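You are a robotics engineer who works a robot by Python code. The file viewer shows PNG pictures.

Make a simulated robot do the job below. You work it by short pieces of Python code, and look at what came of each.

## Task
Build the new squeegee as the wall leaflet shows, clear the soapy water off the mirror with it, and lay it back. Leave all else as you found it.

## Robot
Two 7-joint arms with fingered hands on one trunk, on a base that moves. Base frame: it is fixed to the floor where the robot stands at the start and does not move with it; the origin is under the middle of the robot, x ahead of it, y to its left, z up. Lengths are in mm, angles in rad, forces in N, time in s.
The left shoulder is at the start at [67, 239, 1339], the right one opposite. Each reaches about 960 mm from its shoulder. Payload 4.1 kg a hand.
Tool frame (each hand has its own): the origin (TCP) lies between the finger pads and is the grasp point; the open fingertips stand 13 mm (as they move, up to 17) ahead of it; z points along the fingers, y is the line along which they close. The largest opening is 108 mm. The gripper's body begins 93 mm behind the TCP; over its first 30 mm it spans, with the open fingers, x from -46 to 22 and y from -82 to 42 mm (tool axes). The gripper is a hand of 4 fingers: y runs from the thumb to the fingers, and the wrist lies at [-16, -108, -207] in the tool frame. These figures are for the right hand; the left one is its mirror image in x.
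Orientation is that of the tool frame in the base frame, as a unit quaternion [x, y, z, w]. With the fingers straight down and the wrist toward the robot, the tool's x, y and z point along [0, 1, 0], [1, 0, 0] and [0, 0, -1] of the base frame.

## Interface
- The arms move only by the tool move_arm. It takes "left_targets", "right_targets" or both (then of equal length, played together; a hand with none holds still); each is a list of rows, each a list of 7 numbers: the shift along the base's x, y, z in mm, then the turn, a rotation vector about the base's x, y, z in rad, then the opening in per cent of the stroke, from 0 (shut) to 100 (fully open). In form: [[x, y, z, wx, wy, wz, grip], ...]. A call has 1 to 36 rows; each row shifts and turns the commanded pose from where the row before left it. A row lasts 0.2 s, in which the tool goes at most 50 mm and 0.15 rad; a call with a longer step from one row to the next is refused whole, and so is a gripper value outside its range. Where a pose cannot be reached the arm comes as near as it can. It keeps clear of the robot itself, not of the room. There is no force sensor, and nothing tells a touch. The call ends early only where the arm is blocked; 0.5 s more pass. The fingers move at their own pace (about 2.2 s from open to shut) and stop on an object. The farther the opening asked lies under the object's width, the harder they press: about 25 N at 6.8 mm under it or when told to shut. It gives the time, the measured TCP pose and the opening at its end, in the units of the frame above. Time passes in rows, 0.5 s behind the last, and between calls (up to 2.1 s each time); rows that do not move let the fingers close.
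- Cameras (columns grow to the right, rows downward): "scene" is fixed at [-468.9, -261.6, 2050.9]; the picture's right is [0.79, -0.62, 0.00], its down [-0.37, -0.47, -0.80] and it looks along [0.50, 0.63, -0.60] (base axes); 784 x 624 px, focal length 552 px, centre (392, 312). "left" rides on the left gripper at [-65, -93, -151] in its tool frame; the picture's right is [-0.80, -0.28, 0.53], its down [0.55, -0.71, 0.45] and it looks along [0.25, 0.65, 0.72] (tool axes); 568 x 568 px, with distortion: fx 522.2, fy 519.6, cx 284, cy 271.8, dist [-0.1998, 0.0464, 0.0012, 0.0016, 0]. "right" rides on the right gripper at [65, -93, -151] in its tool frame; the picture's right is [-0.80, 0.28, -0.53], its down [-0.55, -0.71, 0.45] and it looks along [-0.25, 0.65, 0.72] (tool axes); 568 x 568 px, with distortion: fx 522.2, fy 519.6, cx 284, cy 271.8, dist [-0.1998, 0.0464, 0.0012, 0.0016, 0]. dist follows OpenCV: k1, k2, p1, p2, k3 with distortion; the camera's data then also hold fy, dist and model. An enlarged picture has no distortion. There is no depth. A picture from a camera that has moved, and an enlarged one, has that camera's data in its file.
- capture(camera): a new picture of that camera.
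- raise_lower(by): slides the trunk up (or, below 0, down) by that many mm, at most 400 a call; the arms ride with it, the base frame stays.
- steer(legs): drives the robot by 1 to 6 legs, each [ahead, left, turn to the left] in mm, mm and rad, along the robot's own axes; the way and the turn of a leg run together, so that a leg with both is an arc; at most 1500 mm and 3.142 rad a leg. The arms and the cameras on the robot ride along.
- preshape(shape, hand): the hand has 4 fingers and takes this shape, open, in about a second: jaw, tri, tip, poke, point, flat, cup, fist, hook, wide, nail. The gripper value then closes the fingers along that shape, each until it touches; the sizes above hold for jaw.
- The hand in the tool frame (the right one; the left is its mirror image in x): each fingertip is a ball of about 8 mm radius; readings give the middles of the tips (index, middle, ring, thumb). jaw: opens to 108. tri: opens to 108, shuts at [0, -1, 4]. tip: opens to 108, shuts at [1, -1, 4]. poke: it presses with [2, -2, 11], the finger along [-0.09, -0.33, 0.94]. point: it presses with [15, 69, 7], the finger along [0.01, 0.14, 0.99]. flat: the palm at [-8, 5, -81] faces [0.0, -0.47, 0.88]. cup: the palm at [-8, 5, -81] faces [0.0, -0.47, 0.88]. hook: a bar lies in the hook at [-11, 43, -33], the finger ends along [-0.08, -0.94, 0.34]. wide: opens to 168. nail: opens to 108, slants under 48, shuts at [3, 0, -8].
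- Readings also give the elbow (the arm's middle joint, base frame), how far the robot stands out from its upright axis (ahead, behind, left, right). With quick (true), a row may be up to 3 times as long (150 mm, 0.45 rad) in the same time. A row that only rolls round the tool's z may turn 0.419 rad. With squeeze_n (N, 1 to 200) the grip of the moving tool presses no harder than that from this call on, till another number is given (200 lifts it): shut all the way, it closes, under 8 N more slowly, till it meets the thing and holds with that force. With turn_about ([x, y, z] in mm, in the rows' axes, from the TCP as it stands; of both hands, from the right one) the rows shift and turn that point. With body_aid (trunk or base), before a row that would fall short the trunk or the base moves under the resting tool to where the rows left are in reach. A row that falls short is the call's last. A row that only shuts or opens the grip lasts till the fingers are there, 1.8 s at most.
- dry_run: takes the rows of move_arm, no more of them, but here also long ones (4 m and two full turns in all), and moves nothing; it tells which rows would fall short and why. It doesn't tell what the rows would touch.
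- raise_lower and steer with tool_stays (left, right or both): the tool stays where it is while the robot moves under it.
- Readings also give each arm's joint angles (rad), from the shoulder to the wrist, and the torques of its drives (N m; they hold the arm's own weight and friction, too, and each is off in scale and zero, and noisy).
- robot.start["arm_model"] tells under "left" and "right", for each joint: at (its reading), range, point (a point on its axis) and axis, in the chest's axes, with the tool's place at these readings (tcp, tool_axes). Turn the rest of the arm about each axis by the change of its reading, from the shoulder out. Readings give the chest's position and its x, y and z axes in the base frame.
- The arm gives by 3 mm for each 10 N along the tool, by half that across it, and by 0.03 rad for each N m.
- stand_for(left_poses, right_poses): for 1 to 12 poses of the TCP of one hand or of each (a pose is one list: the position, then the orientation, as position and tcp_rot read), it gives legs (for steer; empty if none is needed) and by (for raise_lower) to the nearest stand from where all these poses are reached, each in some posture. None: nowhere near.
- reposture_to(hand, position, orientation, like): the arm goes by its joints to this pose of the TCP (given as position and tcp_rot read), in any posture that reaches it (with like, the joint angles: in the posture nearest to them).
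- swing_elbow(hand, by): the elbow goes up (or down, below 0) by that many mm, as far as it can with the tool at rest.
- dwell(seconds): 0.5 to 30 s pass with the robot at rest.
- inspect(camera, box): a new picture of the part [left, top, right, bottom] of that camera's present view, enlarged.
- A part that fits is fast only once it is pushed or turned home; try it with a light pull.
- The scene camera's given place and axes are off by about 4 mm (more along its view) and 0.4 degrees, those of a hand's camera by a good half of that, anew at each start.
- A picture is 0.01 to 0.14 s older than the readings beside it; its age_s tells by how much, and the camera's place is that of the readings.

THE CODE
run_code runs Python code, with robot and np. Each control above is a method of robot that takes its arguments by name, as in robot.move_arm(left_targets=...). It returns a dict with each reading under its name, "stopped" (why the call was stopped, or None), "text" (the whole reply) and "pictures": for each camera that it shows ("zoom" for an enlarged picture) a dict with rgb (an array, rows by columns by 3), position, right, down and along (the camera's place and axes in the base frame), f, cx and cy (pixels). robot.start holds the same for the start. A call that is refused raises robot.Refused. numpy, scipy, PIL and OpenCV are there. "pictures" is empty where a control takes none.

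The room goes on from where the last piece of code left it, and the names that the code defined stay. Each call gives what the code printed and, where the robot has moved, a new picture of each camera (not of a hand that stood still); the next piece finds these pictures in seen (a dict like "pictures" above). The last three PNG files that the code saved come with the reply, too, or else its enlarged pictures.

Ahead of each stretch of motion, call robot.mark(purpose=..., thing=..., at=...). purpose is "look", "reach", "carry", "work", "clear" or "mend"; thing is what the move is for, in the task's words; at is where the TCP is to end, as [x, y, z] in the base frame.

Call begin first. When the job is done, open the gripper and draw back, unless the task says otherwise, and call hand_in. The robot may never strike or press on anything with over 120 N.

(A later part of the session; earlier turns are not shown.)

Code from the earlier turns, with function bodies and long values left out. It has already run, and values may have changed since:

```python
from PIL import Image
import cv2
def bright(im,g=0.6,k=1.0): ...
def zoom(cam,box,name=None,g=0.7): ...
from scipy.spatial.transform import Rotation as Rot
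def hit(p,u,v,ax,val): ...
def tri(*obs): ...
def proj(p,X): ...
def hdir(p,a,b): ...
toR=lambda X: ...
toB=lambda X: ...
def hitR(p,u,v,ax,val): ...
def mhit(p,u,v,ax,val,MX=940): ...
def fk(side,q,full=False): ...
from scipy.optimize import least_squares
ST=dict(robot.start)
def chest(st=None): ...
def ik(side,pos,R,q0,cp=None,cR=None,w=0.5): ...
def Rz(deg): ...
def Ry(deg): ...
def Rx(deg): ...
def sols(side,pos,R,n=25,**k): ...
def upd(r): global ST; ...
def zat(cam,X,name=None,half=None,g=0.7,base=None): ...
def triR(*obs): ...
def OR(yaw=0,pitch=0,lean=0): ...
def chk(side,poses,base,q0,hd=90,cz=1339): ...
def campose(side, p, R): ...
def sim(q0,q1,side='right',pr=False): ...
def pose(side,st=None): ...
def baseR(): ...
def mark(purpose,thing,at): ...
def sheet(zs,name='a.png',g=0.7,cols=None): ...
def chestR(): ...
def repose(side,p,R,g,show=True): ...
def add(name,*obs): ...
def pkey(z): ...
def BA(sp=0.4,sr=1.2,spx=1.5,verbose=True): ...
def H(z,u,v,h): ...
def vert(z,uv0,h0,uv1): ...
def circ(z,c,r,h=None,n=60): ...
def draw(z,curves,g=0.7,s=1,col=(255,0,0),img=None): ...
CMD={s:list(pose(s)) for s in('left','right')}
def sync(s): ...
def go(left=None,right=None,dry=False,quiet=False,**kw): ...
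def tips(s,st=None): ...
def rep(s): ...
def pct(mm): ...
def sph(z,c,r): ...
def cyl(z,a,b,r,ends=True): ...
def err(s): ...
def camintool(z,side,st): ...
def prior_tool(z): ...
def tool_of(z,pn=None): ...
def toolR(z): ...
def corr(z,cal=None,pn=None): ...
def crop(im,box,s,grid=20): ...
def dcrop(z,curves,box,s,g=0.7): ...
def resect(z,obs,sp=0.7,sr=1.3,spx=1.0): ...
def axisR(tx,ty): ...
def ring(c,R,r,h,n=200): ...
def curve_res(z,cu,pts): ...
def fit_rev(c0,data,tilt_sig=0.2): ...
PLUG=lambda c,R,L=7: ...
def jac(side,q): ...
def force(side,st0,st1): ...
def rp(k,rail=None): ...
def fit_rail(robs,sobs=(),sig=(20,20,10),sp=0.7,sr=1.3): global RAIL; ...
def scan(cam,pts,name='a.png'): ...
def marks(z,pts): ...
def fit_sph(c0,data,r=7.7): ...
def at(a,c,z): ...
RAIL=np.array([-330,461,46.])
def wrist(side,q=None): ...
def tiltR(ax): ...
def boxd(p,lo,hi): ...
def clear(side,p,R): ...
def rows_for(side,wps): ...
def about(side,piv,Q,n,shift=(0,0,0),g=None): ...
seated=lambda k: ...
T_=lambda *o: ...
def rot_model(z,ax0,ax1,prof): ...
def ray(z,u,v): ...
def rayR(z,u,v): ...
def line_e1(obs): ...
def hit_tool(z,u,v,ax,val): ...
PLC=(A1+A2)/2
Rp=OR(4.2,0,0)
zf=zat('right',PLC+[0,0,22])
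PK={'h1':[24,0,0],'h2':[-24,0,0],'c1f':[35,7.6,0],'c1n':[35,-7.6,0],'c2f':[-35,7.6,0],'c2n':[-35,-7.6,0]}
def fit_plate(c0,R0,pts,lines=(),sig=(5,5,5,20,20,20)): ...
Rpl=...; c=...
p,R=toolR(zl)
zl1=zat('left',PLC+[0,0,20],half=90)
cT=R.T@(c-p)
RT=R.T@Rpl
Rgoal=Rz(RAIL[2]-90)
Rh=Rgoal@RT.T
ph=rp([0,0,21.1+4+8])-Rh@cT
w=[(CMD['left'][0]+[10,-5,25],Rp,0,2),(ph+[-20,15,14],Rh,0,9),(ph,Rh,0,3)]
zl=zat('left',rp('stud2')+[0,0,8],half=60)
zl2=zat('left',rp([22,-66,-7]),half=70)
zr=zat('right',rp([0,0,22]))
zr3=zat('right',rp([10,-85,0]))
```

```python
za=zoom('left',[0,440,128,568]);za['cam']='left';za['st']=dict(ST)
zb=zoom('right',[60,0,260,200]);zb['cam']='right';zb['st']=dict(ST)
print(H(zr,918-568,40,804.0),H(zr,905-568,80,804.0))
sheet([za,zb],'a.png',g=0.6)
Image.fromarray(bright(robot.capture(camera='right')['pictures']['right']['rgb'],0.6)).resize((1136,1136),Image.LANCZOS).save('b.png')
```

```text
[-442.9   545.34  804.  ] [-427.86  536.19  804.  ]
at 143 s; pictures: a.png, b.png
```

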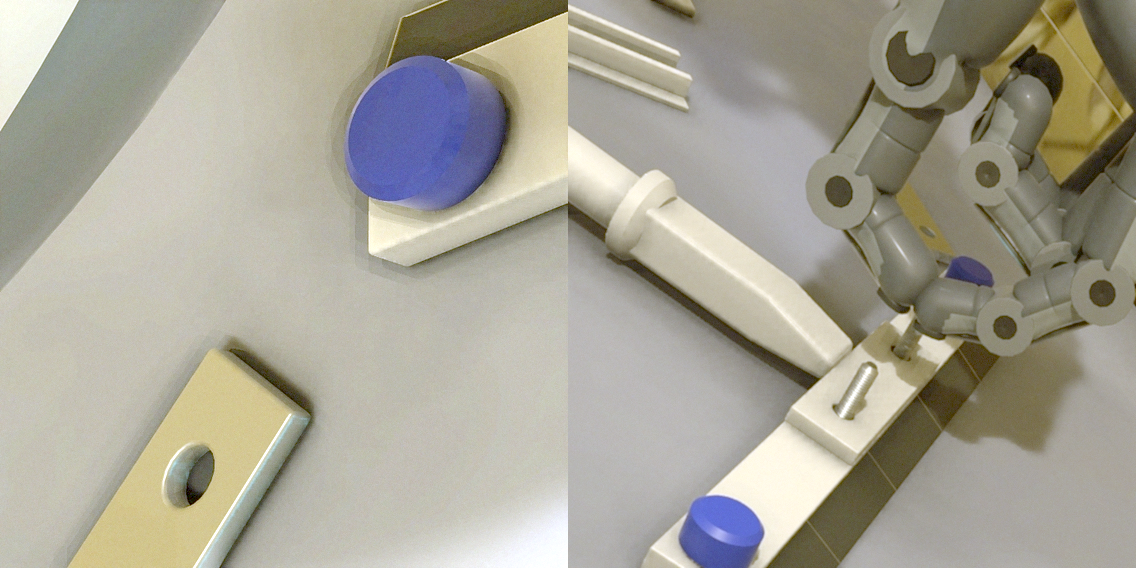

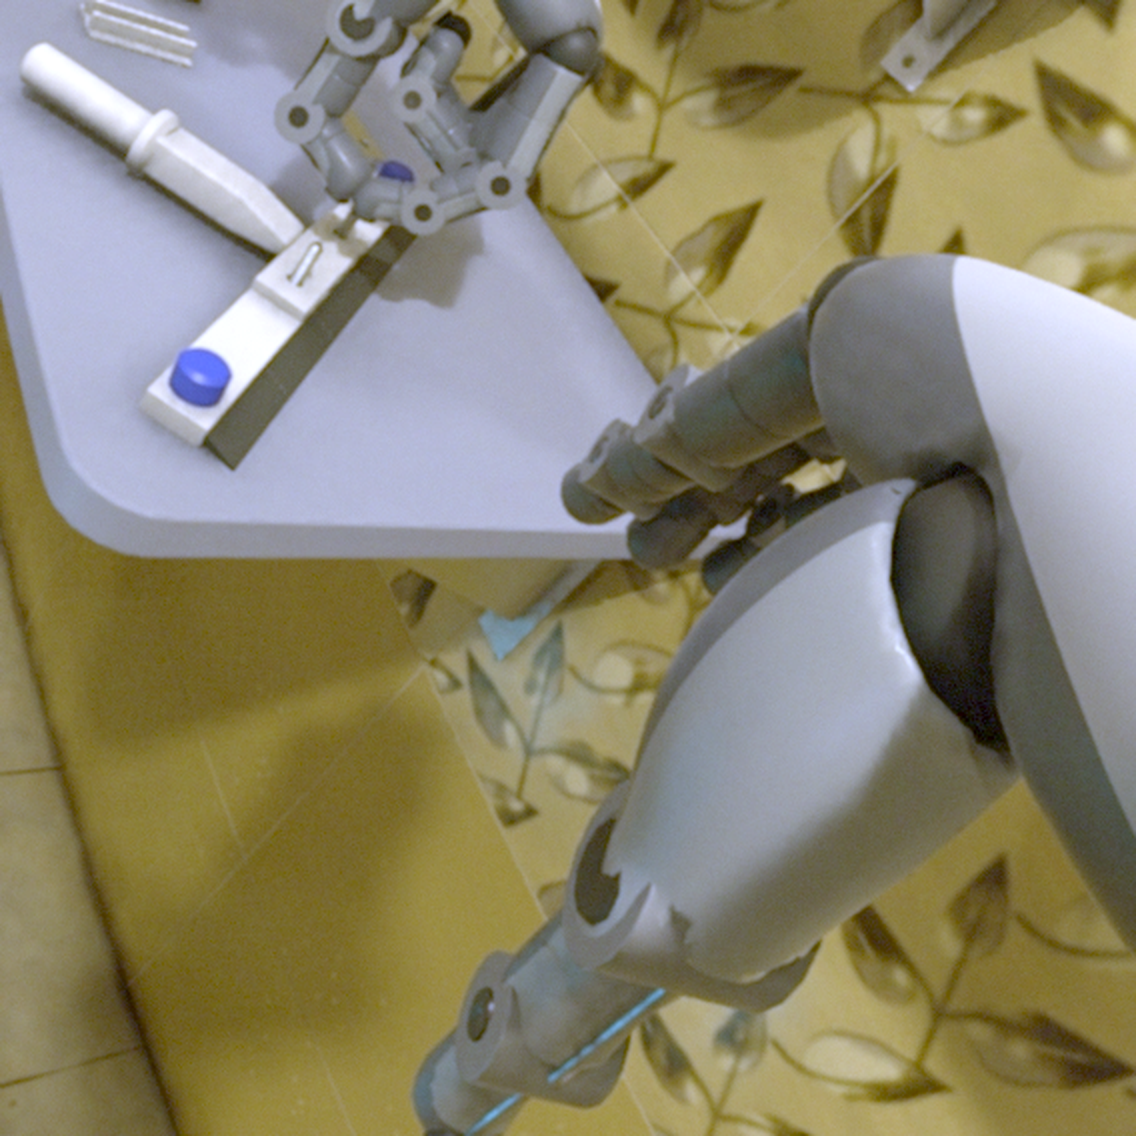

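```python
print(H(za,189,475,803.8),H(za,214,349,803.8),H(za,297,411,803.8),H(za,69,567,803.8),H(za,195,567,803.8))
c,Rpl=fit_plate(np.array([-467,545,803.8]),Rz(0),[(za,'h1',189,475),(za,'c1f',213,347),(za,'c1n',298,411),(zr,'h1',918-568,40)],
  [(za,'c1f','c2f',69,567),(za,'c1n','c2n',195,567)],sig=(10,10,0.3,0.1,0.1,20))
print(c,Rot.from_matrix(Rpl).as_euler('ZYX',degrees=True))
PLC=c;PLY=Rot.from_matrix(Rpl).as_euler('ZYX',degrees=True)[0]
zs=[(k,v) for k,v in globals().items() if isinstance(v,dict) and 'rgb' in v and 'st' in v]
for k,v in zs: print(k,v['cam'],v['st'].get('clock'),v['st'].get('left_shape'),v['st'].get('left_finger_gap'),v['st'].get('right_shape'),v['st'].get('right_finger_gap'))
```

```text
[-440.27  544.11  803.8 ] [-429.75  551.99  803.8 ] [-428.53  536.33  803.8 ] [-454.51  550.89  803.8 ] [-445.81  535.88  803.8 ]
res [ 0.6  0.7  0.6 -0.  -5.6 -0.5 -2.2  0.8  0.1 -0.9]
[-463.74  541.51  805.25] [ 3.09 -0.01  0.02]
z right 16.6 jaw 107.7 jaw 107.9
Traceback (most recent call last):
  File "code129", line 7, in <module>
    for k,v in zs: print(k,v['cam'],v['st'].get('clock'),v['st'].get('left_shape'),v['st'].get('left_finger_gap'),v['st'].get('right_shape'),v['st'].get('right_finger_gap'))
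                                    ^^^^^^^^^^^
AttributeError: 'NoneType' object has no attribute 'get'
at 143 s; pictures: none, as the robot has not moved
```

```python
p,R=toolR(za)
zl=zoom('left',[220,330,360,470]);zl['cam']='left';zl['st']=dict(ST)
X,e=T_((zl,(313-220)*568/140,(424-330)*568/140),(zb,840-568,191));print('thumb IP',R.T@(X-p),e)
PLC=np.array([-464.3,543.2,803.8]);PLY=2.4
Rp=OR(PLY,0,0);pp=PLC+Rz(PLY)@[8,0,0]-Rp@[-2.2,0,0];pp[2]=804.5
g=pct(26)
mark('mend','plate',pp)
w=[(CMD['left'][0]+[-15,10,10],OR(-38,0,-12),10,1),(pp+[12,-6,36],OR(-2,0,-1),g,6),(pp+[0,0,14],Rp,g,2),(pp,Rp,g,2)]
r=go(left=w)
T=tips('left');print(ST['left_fingertips'],T)
zl=zat('left',PLC+[15,0,0],half=90);zf=zat('right',PLC+[0,0,5])
sheet([draw(zl,[[T[0]],[T[3]],[PLC+Rz(PLY)@[24,0,0]]]),draw(zf,[[T[0]],[T[3]],[PLC+Rz(PLY)@[24,0,0]]])],'a.png',g=0.6)
```

```text
thumb IP [ -9.13 -27.55 -16.21] [0.76 0.76]
left t 145.2 tcp [-457.5  544.1  802.7] err [ 1.    0.66 -1.8 ] rot err mrad [-4.1  -1.79  0.14] gap 25.8 
   q [ 0.4   0.44 -0.79  1.55  0.06 -1.12  0.99] tau [14.06  4.77  7.19  7.85 -2.13  0.84  0.23] elbow [-660.  151. 1024.]
["left joints allow a turn about the tool's z of: [2.443, -2.269]"]
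[[-2.3, 20.8, -7.3], [8.8, -4.1, -50.6], [27.3, -8.4, -59.9], [-0.3, -21.1, -8.8]] [[-456.09  565.01  809.92]
 [-466.21  539.84  853.3 ]
 [-484.53  534.81  862.59]
 [-456.33  523.07  811.59]]
at 145 s; pictures: scene, left, a.png
```

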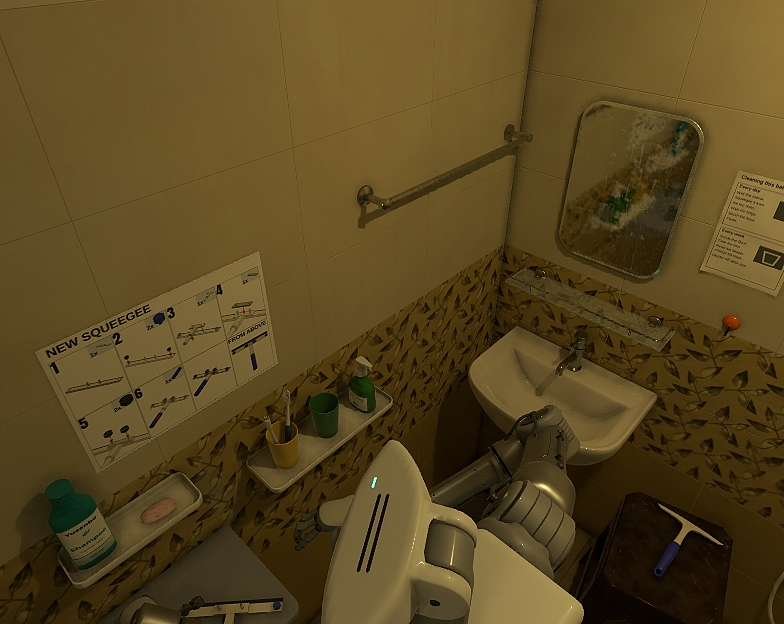

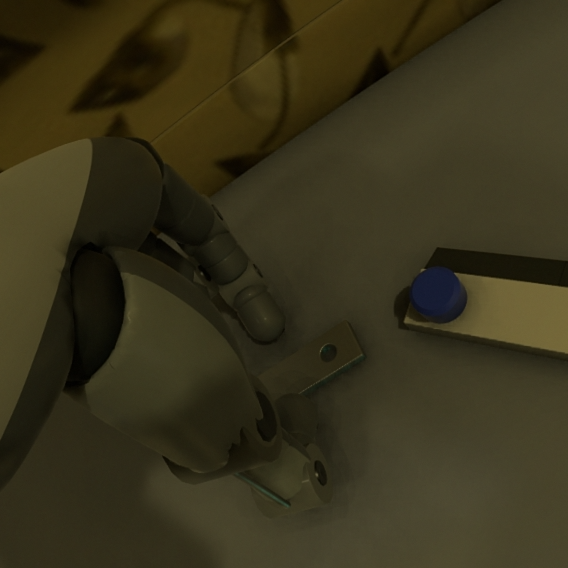

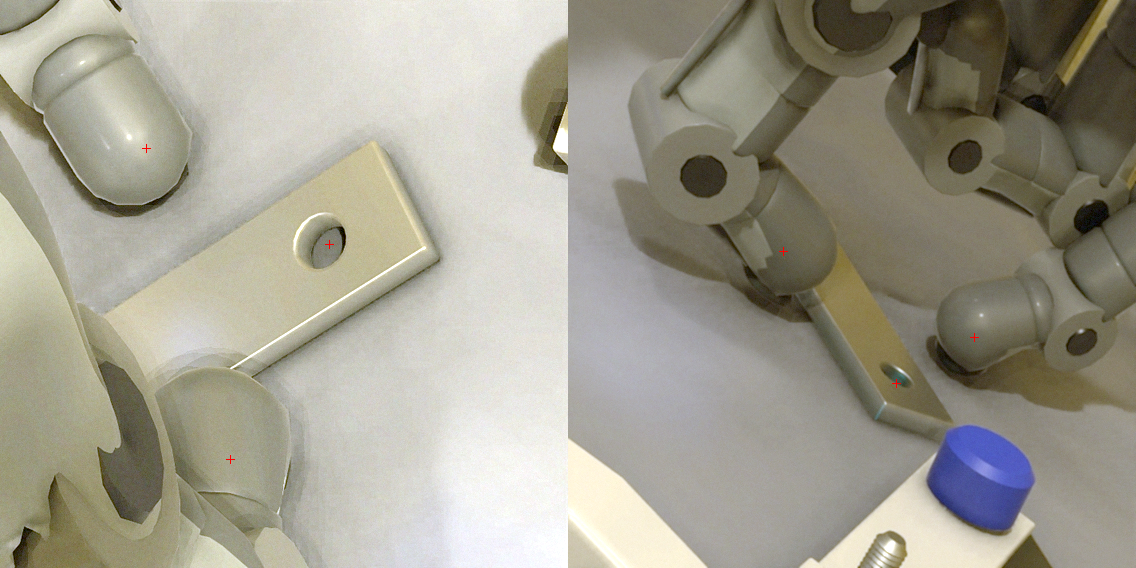

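```python
zl2=zat('left',rp([5,100,0]),half=60);zr=zat('right',rp([0,0,15]));zr3=zat('right',rp([10,-85,0]))
sheet([marks(zl2,['rFB','lipF']),marks(zr,['stud1','stud2','seamFo','seam2']),marks(zr3,['rNB','lipN','seam4'])],'a.png')
```

```text
at 145 s; pictures: a.png
```

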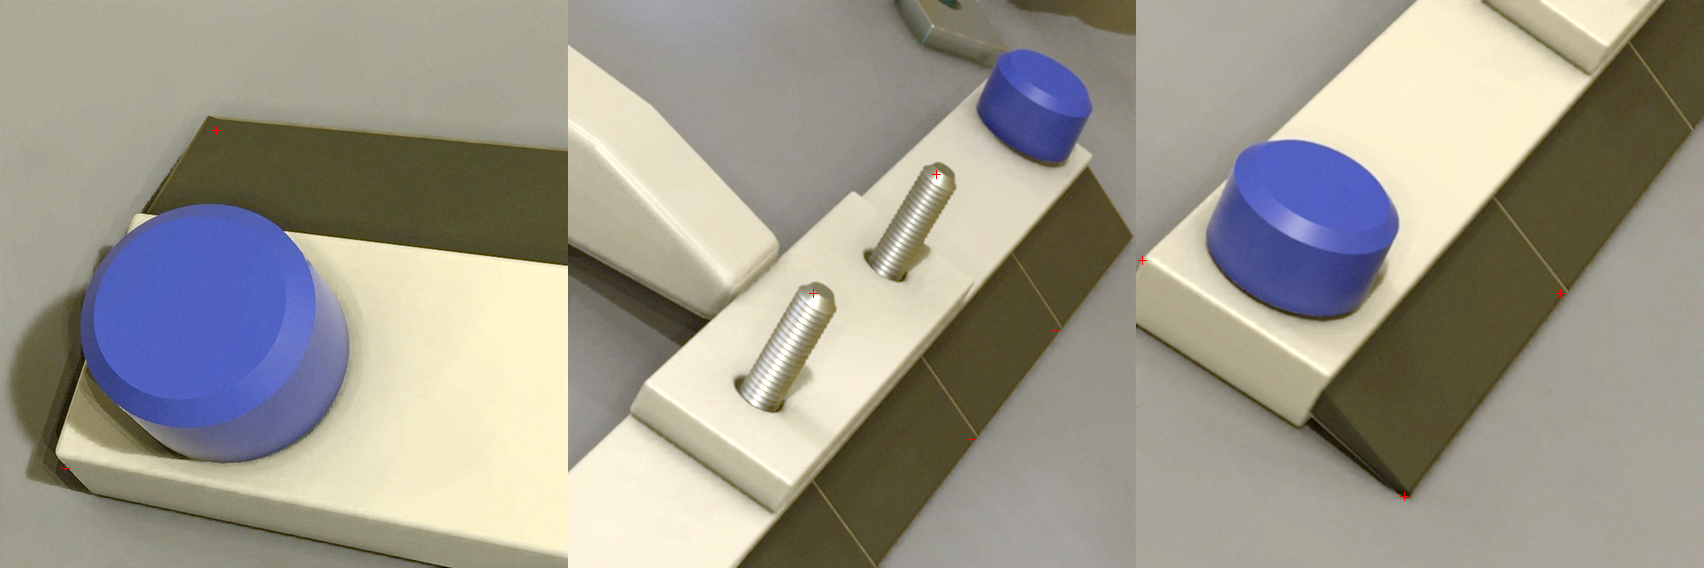

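```python
fit_rail([(zl2,'rFB',58,455),(zl2,'lipF',208,117),(zr,'stud1',939-568,166),(zr,'stud2',818-568,287),(zr,'seamFo',1062-568,328),(zr,'seam2',978-568,437),(zr,'lipF',1133-568,236),(zr3,'rNB',6,259),(zr3,'lipN',273,496),(zr3,'seam4',432,292)],sig=(0.7,0.7,0.4))
p,R=toolR(zl2);print(p,CMD['left'][0],pose('left')[0])
c,Rpl=fit_plate(PLC,Rz(2),[(zl,'h1',319,240),(zl,'c1f',375,140),(zl,'c1n',425,247),(zf,'h1',897-568,375),(zf,'c1n',885-568,403)],
  [(zl,'c1n','c2n',235,367),(zl,'c1f','c2f',105,314)],sig=(10,10,3,0.1,0.1,20))
print(c,Rot.from_matrix(Rpl).as_euler('ZYX',degrees=True),R.T@(c-p))
def pin(x,y,hd,z):
    Rr=OR(RAIL[2]+hd,0,0);q=rp([x,y,0])-Rr@[-2.2,0,0];q[2]=z;return q,Rr
z0=800.8
w=[(*pin(-46,125,-30,z0),0,3),(*pin(-47,92,-10,z0),0,4),(*pin(-43,68,0,z0),0,3)]
go(left=w,dry=True)
```

```text
left [ 0.41 -0.84 -0.65 -0.28  0.16 -0.56]
right [-1.65  0.83 -2.07 -0.89  0.42 -0.02]
RAIL [-324.8   469.41   47.06] res [-0.6 -0.3  0.8  0.4  2.5  2.3  0.4  1.4 -0.6 -1.5 -1.3 -0.8  0.2 -0.1  2.1 -0.5 -0.4  0.1 -2.3  0.1]
[-458.43  542.95  802.41] [-458.51  543.44  804.5 ] [-457.5  544.1  802.7]
res [ 0.5  2.6 -0.5  0.7  0.7 -0.3 -0.4 -0.1  1.6  0.1 -2.2 -0.1]
[-464.81  542.62  803.76] [ 2.73 -0.01  0.01] [ 6.39 -0.09 -1.37]
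10 rows; every row is in reach
left fingertips at the last pose, as now bent (base frame): [[-488.0, 432.0, 807.0], [-474.0, 408.0, 850.0], [-481.0, 391.0, 859.0], [-455.0, 406.0, 808.0]]
at 145 s; pictures: scene
```

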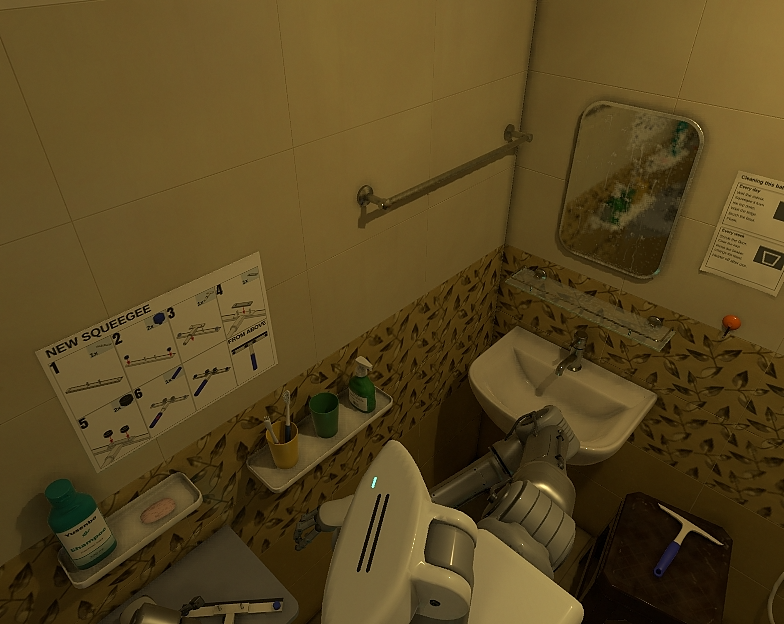

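```python
CMD['left'][0]=np.array([-458.45,543.1,802.5])
pp=CMD['left'][0]+[0,0,-2.7];z0=799.9
w=[(*pin(-46,125,-30,z0),0,3),(*pin(-47,92,-10,z0),0,4),(*pin(-43,68,0,z0),0,3)]
mark('mend','plate',w[-1][0])
r=go(left=[(pp,Rp,g,2),(pp,Rp,0,1),(pp,Rp,0,2)],squeeze_n=4);print(ST['left_fingertips'])
st0=dict(ST)
assert 9<ST['left_finger_gap']<14
r=go(left=w);print(ST['left_fingertips'])
zl=zat('left',rp([-25,68,-4]),half=90);zf=zat('right',rp([-35,68,0]))
sheet([zl,zf],'a.png',g=0.6)
```

```text
left t 147.5 tcp [-457.75  543.13  802.2 ] err [0.7  0.03 2.4 ] rot err mrad [-2.21 -3.89  0.14] gap 10.1 
   q [ 0.39  0.43 -0.79  1.55  0.06 -1.12  0.99] tau [12.96  4.53  6.46  8.12 -1.58  0.63  0.01] elbow [-660.  151. 1024.]
["left joints allow a turn about the tool's z of: [2.443, -2.269]"]
[[-2.7, 11.7, -8.1], [9.4, -4.4, -59.0], [26.7, -6.2, -65.7], [-0.6, -13.7, -9.5]]
left t 150.5 tcp [-405.41  484.04  802.1 ] err [-0.03  1.39  2.2 ] rot err mrad [ 9.53 -3.02 -2.1 ] gap 9.7 
   q [ 0.35  0.12 -0.76  1.46 -0.33 -1.66  1.63] tau [12.78  0.4   3.88  7.13 -1.92  0.22  0.1 ] elbow [-545.  132.  988.]
["left joints allow a turn about the tool's z of: [2.094, -1.047]"]
[[-2.7, 11.7, -8.1], [8.7, -2.6, -59.3], [26.5, -7.5, -66.6], [-0.6, -13.7, -9.5]]
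at 151 s; pictures: scene, left, a.png
```

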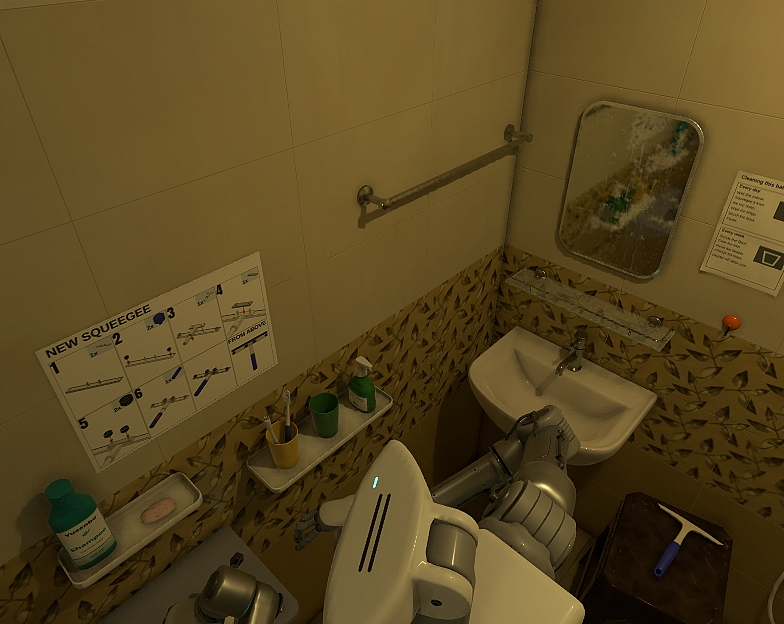

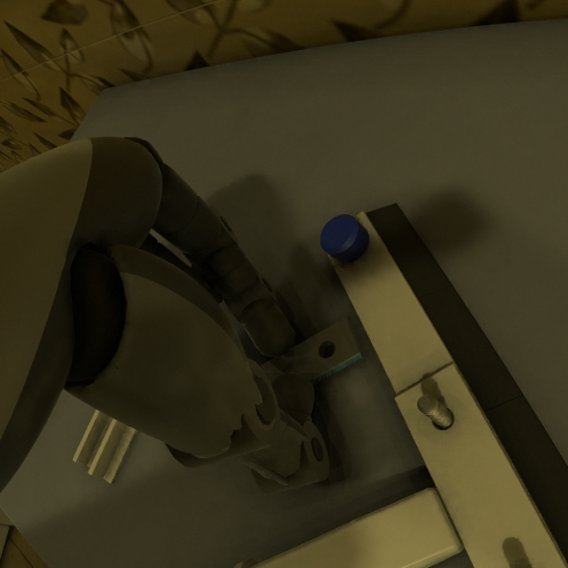

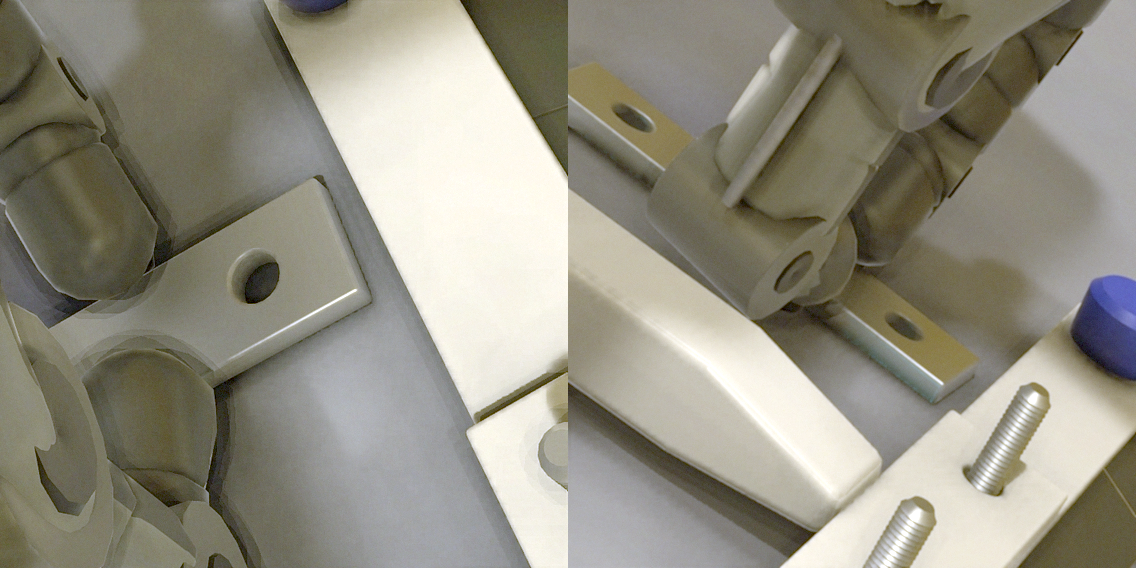

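```python
zl2=zat('left',rp([12,100,0]),half=60);zl3=zat('left',rp([10,25,10]),half=70);zr=zat('right',rp([10,10,10]))
sheet([marks(zl2,['rFF','lipF','seamFo']),marks(zl3,['stud1','seam2']),marks(zr,['stud1','stud2','seamFo','seam2','lipF'])],'a.png')
```

```text
at 151 s; pictures: a.png
```

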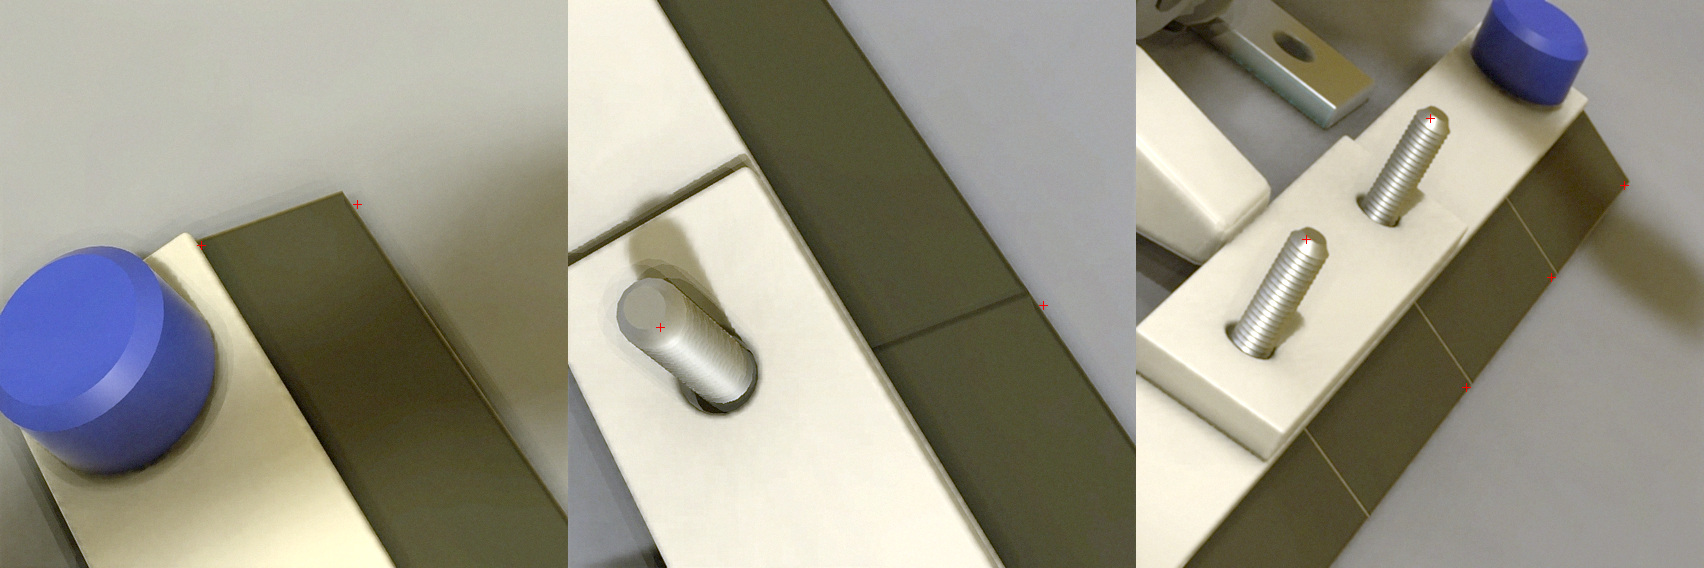

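```python
fit_rail([(zl2,'rFF',190,234),(zl2,'lipF',343,192),(zl3,'stud1',644-568,308),(zl3,'seam2',1030-568,294),(zr,'stud1',1433-1136,110),(zr,'stud2',1311-1136,232),(zr,'seamFo',1557-1136,272),(zr,'seam2',1472-1136,383),(zr,'lipF',1629-1136,181),(zr,'seam3',1369-1136,518)],sig=(0.5,0.5,0.3))
p,R=toolR(zl2);print(p,CMD['left'][0],pose('left')[0])
c,Rpl=fit_plate(rp([-51,68,-4]),Rz(47),[(zl,'h1',253,276),(zl,'c1f',316,177),(zl,'c1n',359,289),(zf,'h1',902-568,326),(zf,'h2',632-568,118),(zf,'c1n',943-568,386),(zf,'c1f',978-568,359)],
  [(zl,'c1n','c2n',215,370),(zl,'c1f','c2f',50,327)],sig=(10,10,3,3,3,20))
loc=lambda X:Rz(RAIL[2]).T@(X-rp([0,0,0]))
print(c,loc(c),Rot.from_matrix(Rpl).as_euler('ZYX',degrees=True),R.T@(c-p))
```

```text
left [ 0.91 -0.23 -0.95  0.51  0.88 -0.24]
right [-0.51  0.13 -1.29 -0.6   0.15  0.16]
RAIL [-324.87  469.47   47.03] res [-0.8 -0.8  1.5  0.4  0.7  4.9 -1.1 -1.3  2.7  2.3  0.5  1.1 -0.4  0.  -1.  -0.6  0.1 -0.3 -0.8 -3.7]
[-404.51  483.52  801.21] [-405.37  482.65  799.9 ] [-405.41  484.04  802.1 ]
res [ 0.7  1.2 -2.1  0.7  0.  -0.2 -0.1  0.2  0.2  0.  -0.2  0.2  2.5  0.2 -3.2  0.3]
[-410.54  480.79  803.3 ] [-50.1   70.41  -4.36] [43.74 -0.08  1.57] [ 6.09  2.55 -2.13]
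at 151 s; pictures: none, as the robot has not moved
```

```python
q,Rq=CMD['left'];dx=Rz(44.5)@[1,0,0];up=np.array([0,0,1.])
mark('mend','plate',q+16*dx+7*up)
r=go(left=[(q+8*up,Rq,0,1),(q+9.6*up+5*dx,Rq,0,1),(q+9.6*up+16*dx,Rq,0,1),(q+7.2*up+16*dx,Rq,0,1),(q+7.2*up+16*dx,Rq,pct(24),1)])
print(ST['left_fingertips'])
zl=zat('left',rp([-15,68,2]),half=90);zf=zat('right',rp([-33,68,0]))
sheet([zl,zf],'a.png',g=0.6)
```

```text
left t 152.4 tcp [-393.59  496.13  806.4 ] err [ 0.37  2.27 -0.7 ] rot err mrad [ 7.65 -3.68 -2.1 ] gap 22.5 
   q [ 0.39  0.1  -0.77  1.42 -0.31 -1.66  1.64] tau [13.48 -0.5   4.04  8.12 -2.29  0.12  0.15] elbow [-536.  143.  995.]
["left joints allow a turn about the tool's z of: [4.887, -1.222]"]
[[-2.4, 19.5, -7.1], [9.0, -3.9, -52.1], [26.4, -7.2, -61.0], [0.2, -19.6, -8.4]]
at 152 s; pictures: scene, left, a.png
```

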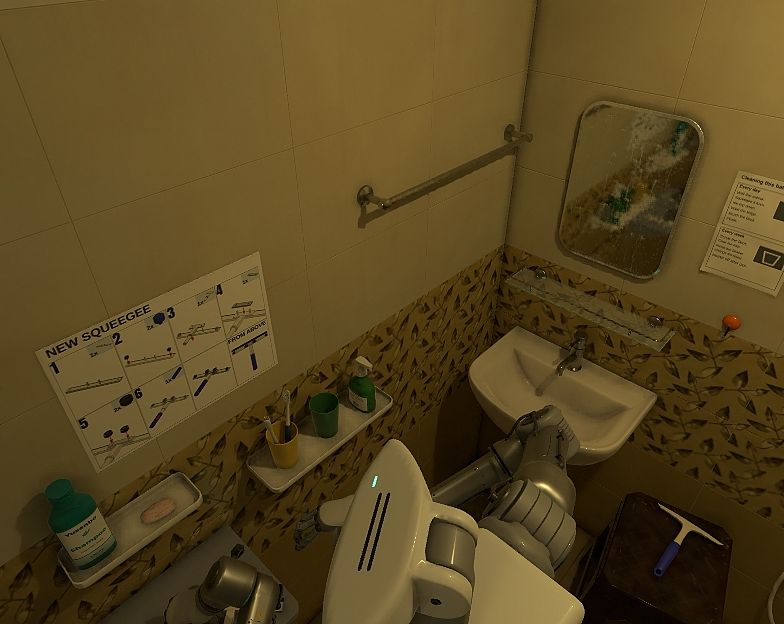

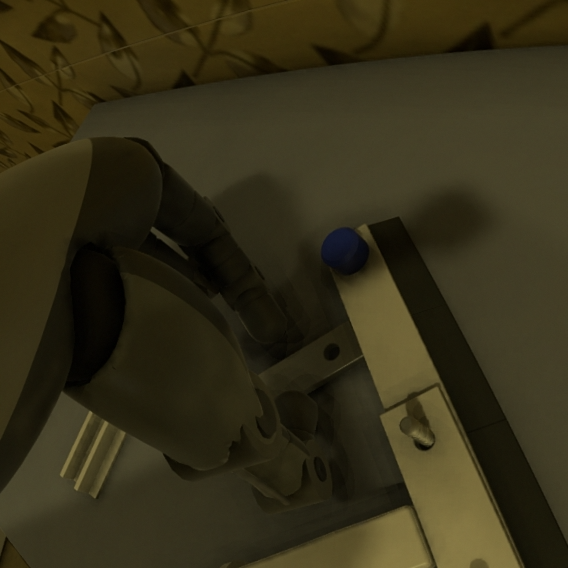

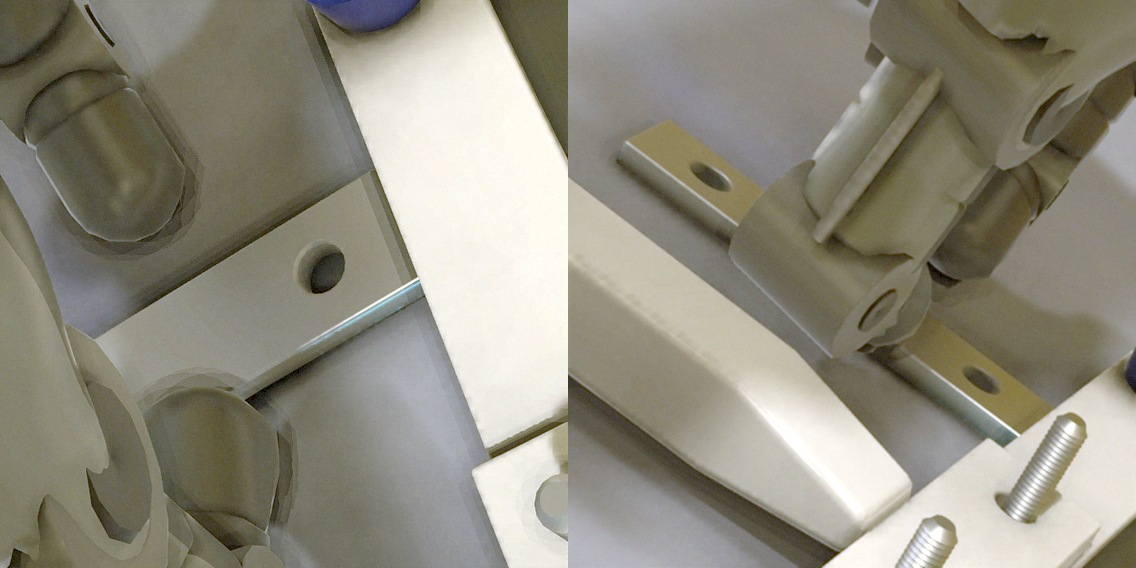

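```python
zl2=zat('left',rp([22,100,0]),half=60);zl3=zat('left',rp([15,25,10]),half=70);zr=zat('right',rp([15,10,10]));zr3=zat('right',rp([10,-85,0]))
sheet([zl2,zl3],'a.png');sheet([zr,zr3],'b.png')
```

```text
at 152 s; pictures: a.png, b.png
```

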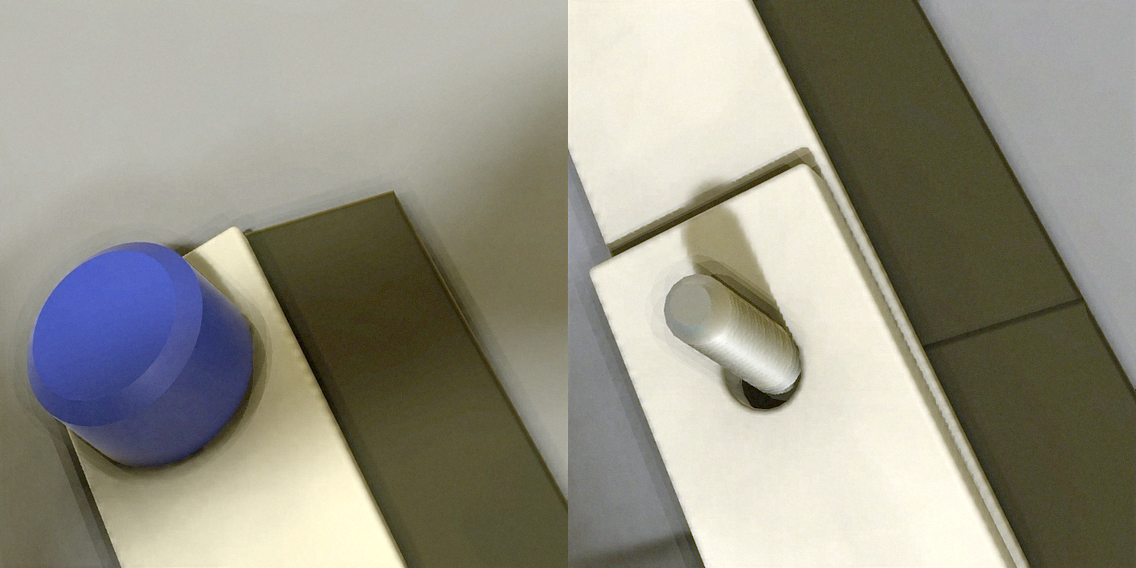

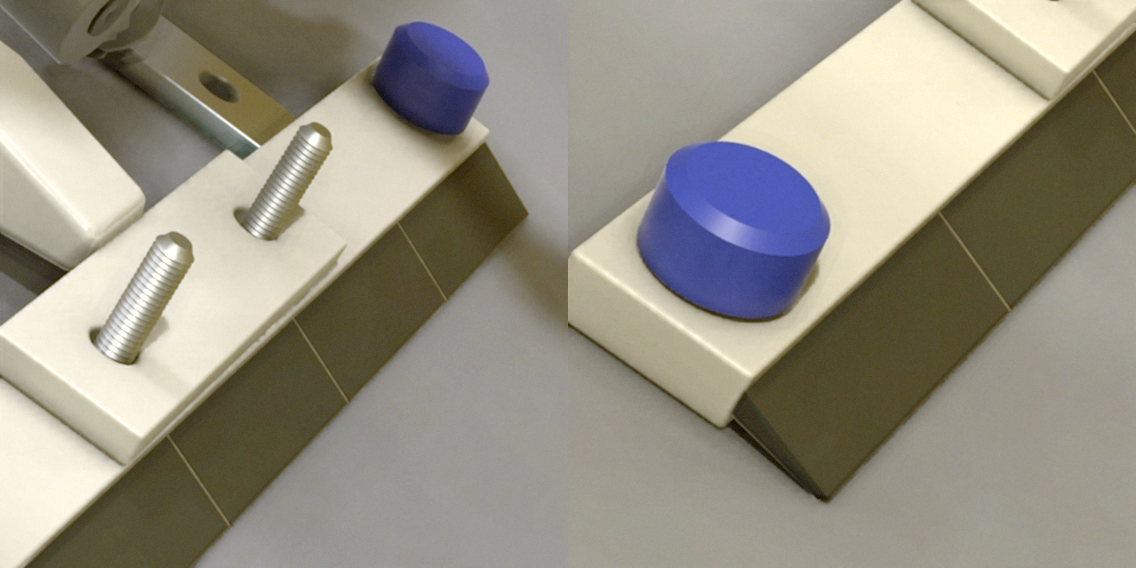

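```python
fit_rail([(zl2,'rFF',236,227),(zl2,'lipF',393,192),(zl3,'stud1',689-568,307),(zl3,'seam2',1083-568,300),(zr,'stud1',317,127),(zr,'stud2',177,237),(zr,'seamFo',447,300),(zr,'seam2',349,404),(zr,'lipF',528,213),(zr,'seam3',230,527),(zr3,'rNB',4,255),(zr3,'lipN',260,499),(zr3,'seam4',443,311)],sig=(20,20,10))
p,R=toolR(zl2);print(p,CMD['left'][0],pose('left')[0])
c,Rpl=fit_plate(rp([-45,68,-4]),Rz(44),[(zl,'h1',319,267),(zf,'h1',981-568,380),(zf,'h2',712-568,177),(zf,'c2n',625-568,140),(zf,'c2f',670-568,120)],
  [(zl,'c1n','c2n',245,392),(zl,'c1n','c2n',415,281),(zl,'c1f','c2f',100,335),(zl,'c1f','c2f',370,170)],sig=(10,10,3,3,3,20))
print(c,loc(c),Rot.from_matrix(Rpl).as_euler('ZYX',degrees=True),R.T@(c-p))
```

```text
left [ 1.09 -0.57 -0.12  0.71  0.31 -0.72]
right [-1.13  0.56 -1.84 -0.89  0.14  0.3 ]
RAIL [-319.38  473.54   43.38] res [-0.1 -0.   0.6 -0.3  0.1  2.5 -0.5 -0.8  1.5  1.7 -0.1  1.6 -0.8 -1.3 -1.3 -2.1  1.2  0.7 -1.  -1.4  1.2 -1.3  0.5  2.4 -1.5  0. ]
[-393.16  494.8   806.02] [-393.96  493.86  807.1 ] [-393.59  496.13  806.4 ]
res [  1.7   0.1   1.1  -0.5  -0.5   0.3  -0.6   0.4  -0.3  -1.2 -11.8  -0.1  -0.3   2.2]
[-399.17  492.23  803.68] [-45.16  68.39  -3.98] [45.34 -0.42  0.91] [6.   2.63 2.3 ]
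at 152 s; pictures: none, as the robot has not moved
```

```python
CMD['left'][0]=p.copy()
Rq=OR(45.3,0,0);dx=Rz(45.3)@[1,0,0]
q=c-Rq@[6.0,2.0,0];q[2]=800.4
Rq2=OR(45.3,0,-8)
mark('mend','plate',q+11*up)
r=go(left=[(q,Rq,pct(24),2),(q,Rq,0,1),(q,Rq,0,2),(q+11.5*up-1.5*dx,Rq2,0,3)],squeeze_n=4)
print(ST['left_fingertips'])
zl=zat('left',rp([-20,68,5]),half=90);zf=zat('right',rp([-40,68,0]))
sheet([zl,zf],'a.png',g=0.6)
```

```text
left t 155.3 tcp [-396.23  494.7   812.1 ] err [-1.64  0.68  0.2 ] rot err mrad [ 2.44 -5.3   4.31] gap 8.6 
   q [ 0.33  0.16 -0.78  1.53 -0.31 -1.56  1.7 ] tau [13.18  0.21  4.24  8.67 -2.45  0.39  0.16] elbow [-563.  121.  984.]
["left joints allow a turn about the tool's z of: [6.283, -1.047]"]
[[-1.8, 13.2, -7.2], [9.8, -2.3, -58.9], [27.6, -7.3, -67.1], [-1.0, -12.8, -8.8]]
at 155 s; pictures: scene, left, a.png
```

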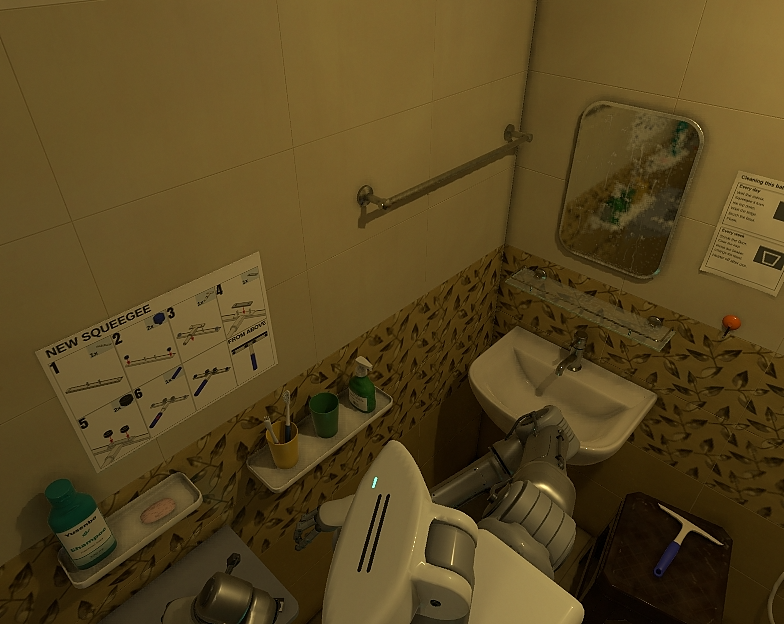

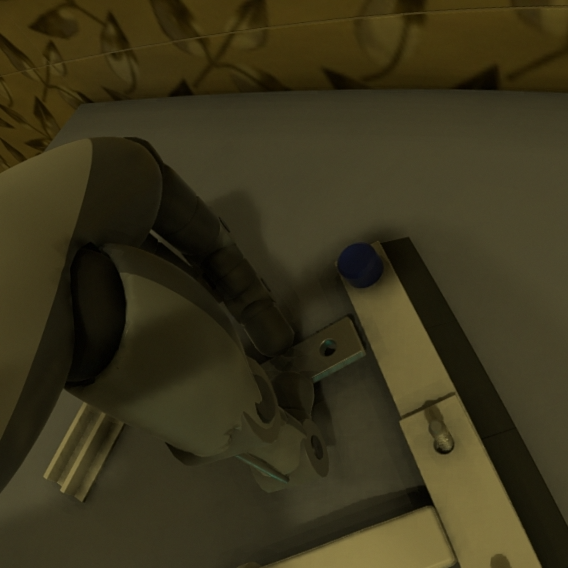

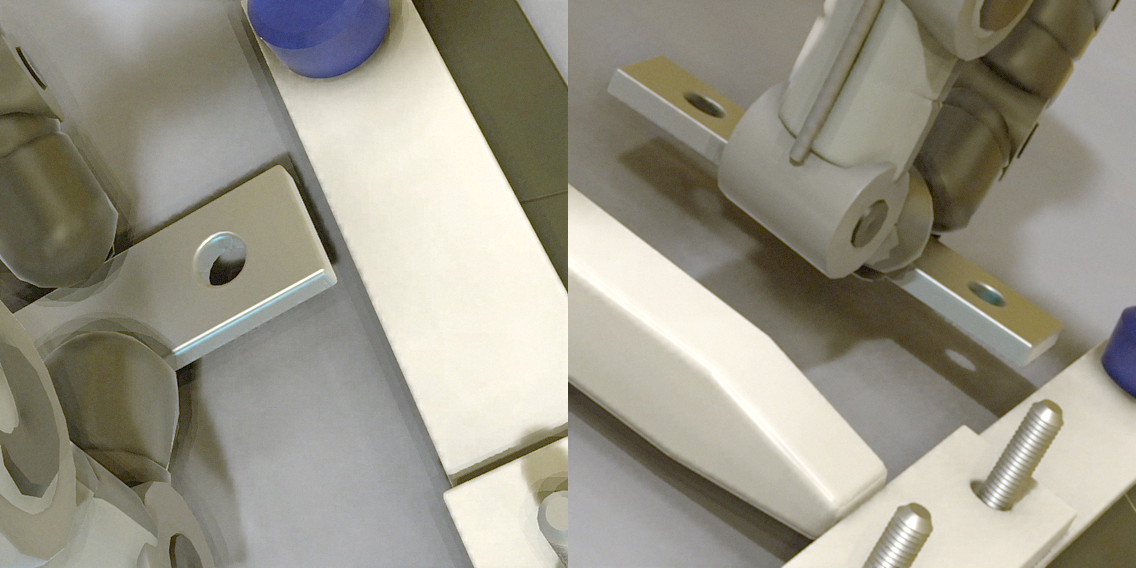

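```python
zl2=zat('left',rp([22,100,0]),half=60);zl3=zat('left',rp([15,25,10]),half=70)
c,Rpl=fit_plate(rp([-46,68,6]),Rz(44),[(zl,'h1',220,258),(zl,'c1f',279,164),(zl,'c1n',326,269),(zf,'h1',987-568,294),(zf,'h2',704-568,104),(zf,'c2n',617-568,69),(zf,'c2f',661-568,55),(zf,'c1n',1034-568,345),(zf,'c1f',1063-568,320)],
  [(zl,'c1n','c2n',174,353),(zl,'c1f','c2f',20,312)],sig=(10,10,10,20,20,20))
p,R=toolR(zl)
print(c,loc(c),Rot.from_matrix(Rpl).as_euler('ZYX',degrees=True),R.T@(c-p),'lead bottom',loc(c+Rpl@[35,0,-4]),'rear bottom',loc(c+Rpl@[-35,0,-4]))
sheet([marks(zl2,['rFF','lipF']),marks(zl3,['stud1','seam2']),marks(zf,['stud1','stud2'])],'a.png')
```

```text
res [ 3.3  1.4  5.6 -1.4  3.5 -0.5 -2.  -3.9 -0.4  0.9 -2.7 -0.3 -0.7 -0.6 -2.3 -2.1  0.8  0.7 -1.2 -1.8]
[-401.99  492.39  814.94] [-47.1   70.44   7.29] [43.68 -5.36 -1.61] [ 5.05  2.21 -3.18] lead bottom [-11.87  70.51   6.58] rear bottom [-81.57  70.15   0.03]
at 155 s; pictures: a.png
```

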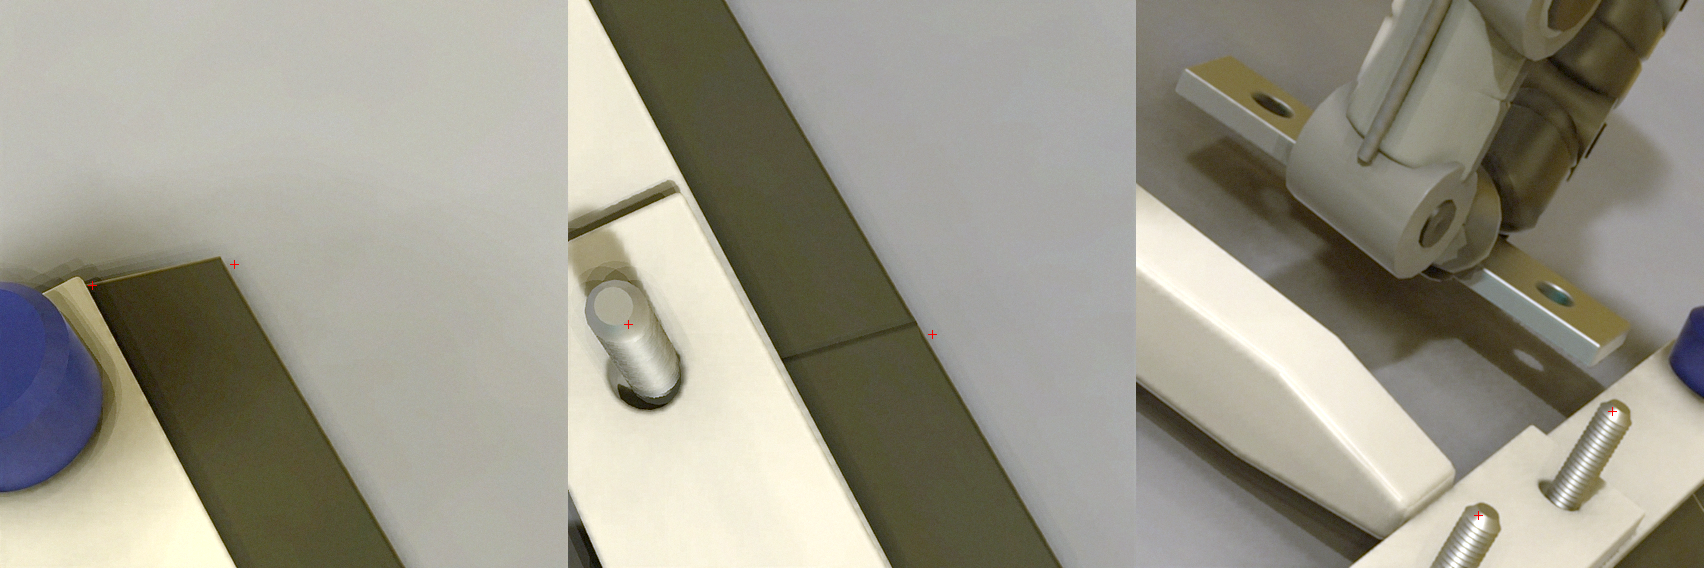

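```python
def zbox(cam,box):
    z=zoom(cam,box);z['cam']=cam;z['st']=dict(ST);return z
BX=[275,305,370,400]
z_a=zbox('left',BX)
cT=R.T@(c-p);RT=R.T@Rpl
q,Rq=CMD['left']
mark('mend','plate',q+13*dx)
r=go(left=[(q+13*dx,Rq,0,2)])
z_b=zbox('left',BX)
def shift(a,b,box):
    l,t,r_,b_=box;A=cv2.cvtColor(bright(a['rgb'],0.5),cv2.COLOR_RGB2GRAY).astype(np.float32);B=cv2.cvtColor(bright(b['rgb'],0.5),cv2.COLOR_RGB2GRAY).astype(np.float32)
    m=cv2.matchTemplate(B,A[t:b_,l:r_],cv2.TM_CCOEFF_NORMED);_,v,_,lc=cv2.minMaxLoc(m);return lc[0]-l,lc[1]-t,round(v,2)
print(ST['left_fingertips'],shift(z_a,z_b,[270,205,370,305]))
sheet([z_a,z_b],'a.png',g=0.6)
```

```text
left t 156.2 tcp [-385.57  503.82  813.5 ] err [-0.12  0.56  1.6 ] rot err mrad [ 1.81 -3.4   4.38] gap 8.6 
   q [ 0.36  0.15 -0.79  1.5  -0.3  -1.56  1.71] tau [13.12  0.36  4.83  7.86 -2.49  0.43  0.06] elbow [-557.  136.  988.]
["left joints allow a turn about the tool's z of: [6.283, -1.222]"]
[[-1.8, 13.2, -7.2], [9.8, -2.3, -58.9], [27.6, -7.3, -67.1], [-1.0, -12.8, -8.8]] (0, 1, 0.91)
at 156 s; pictures: scene, left, a.png
```

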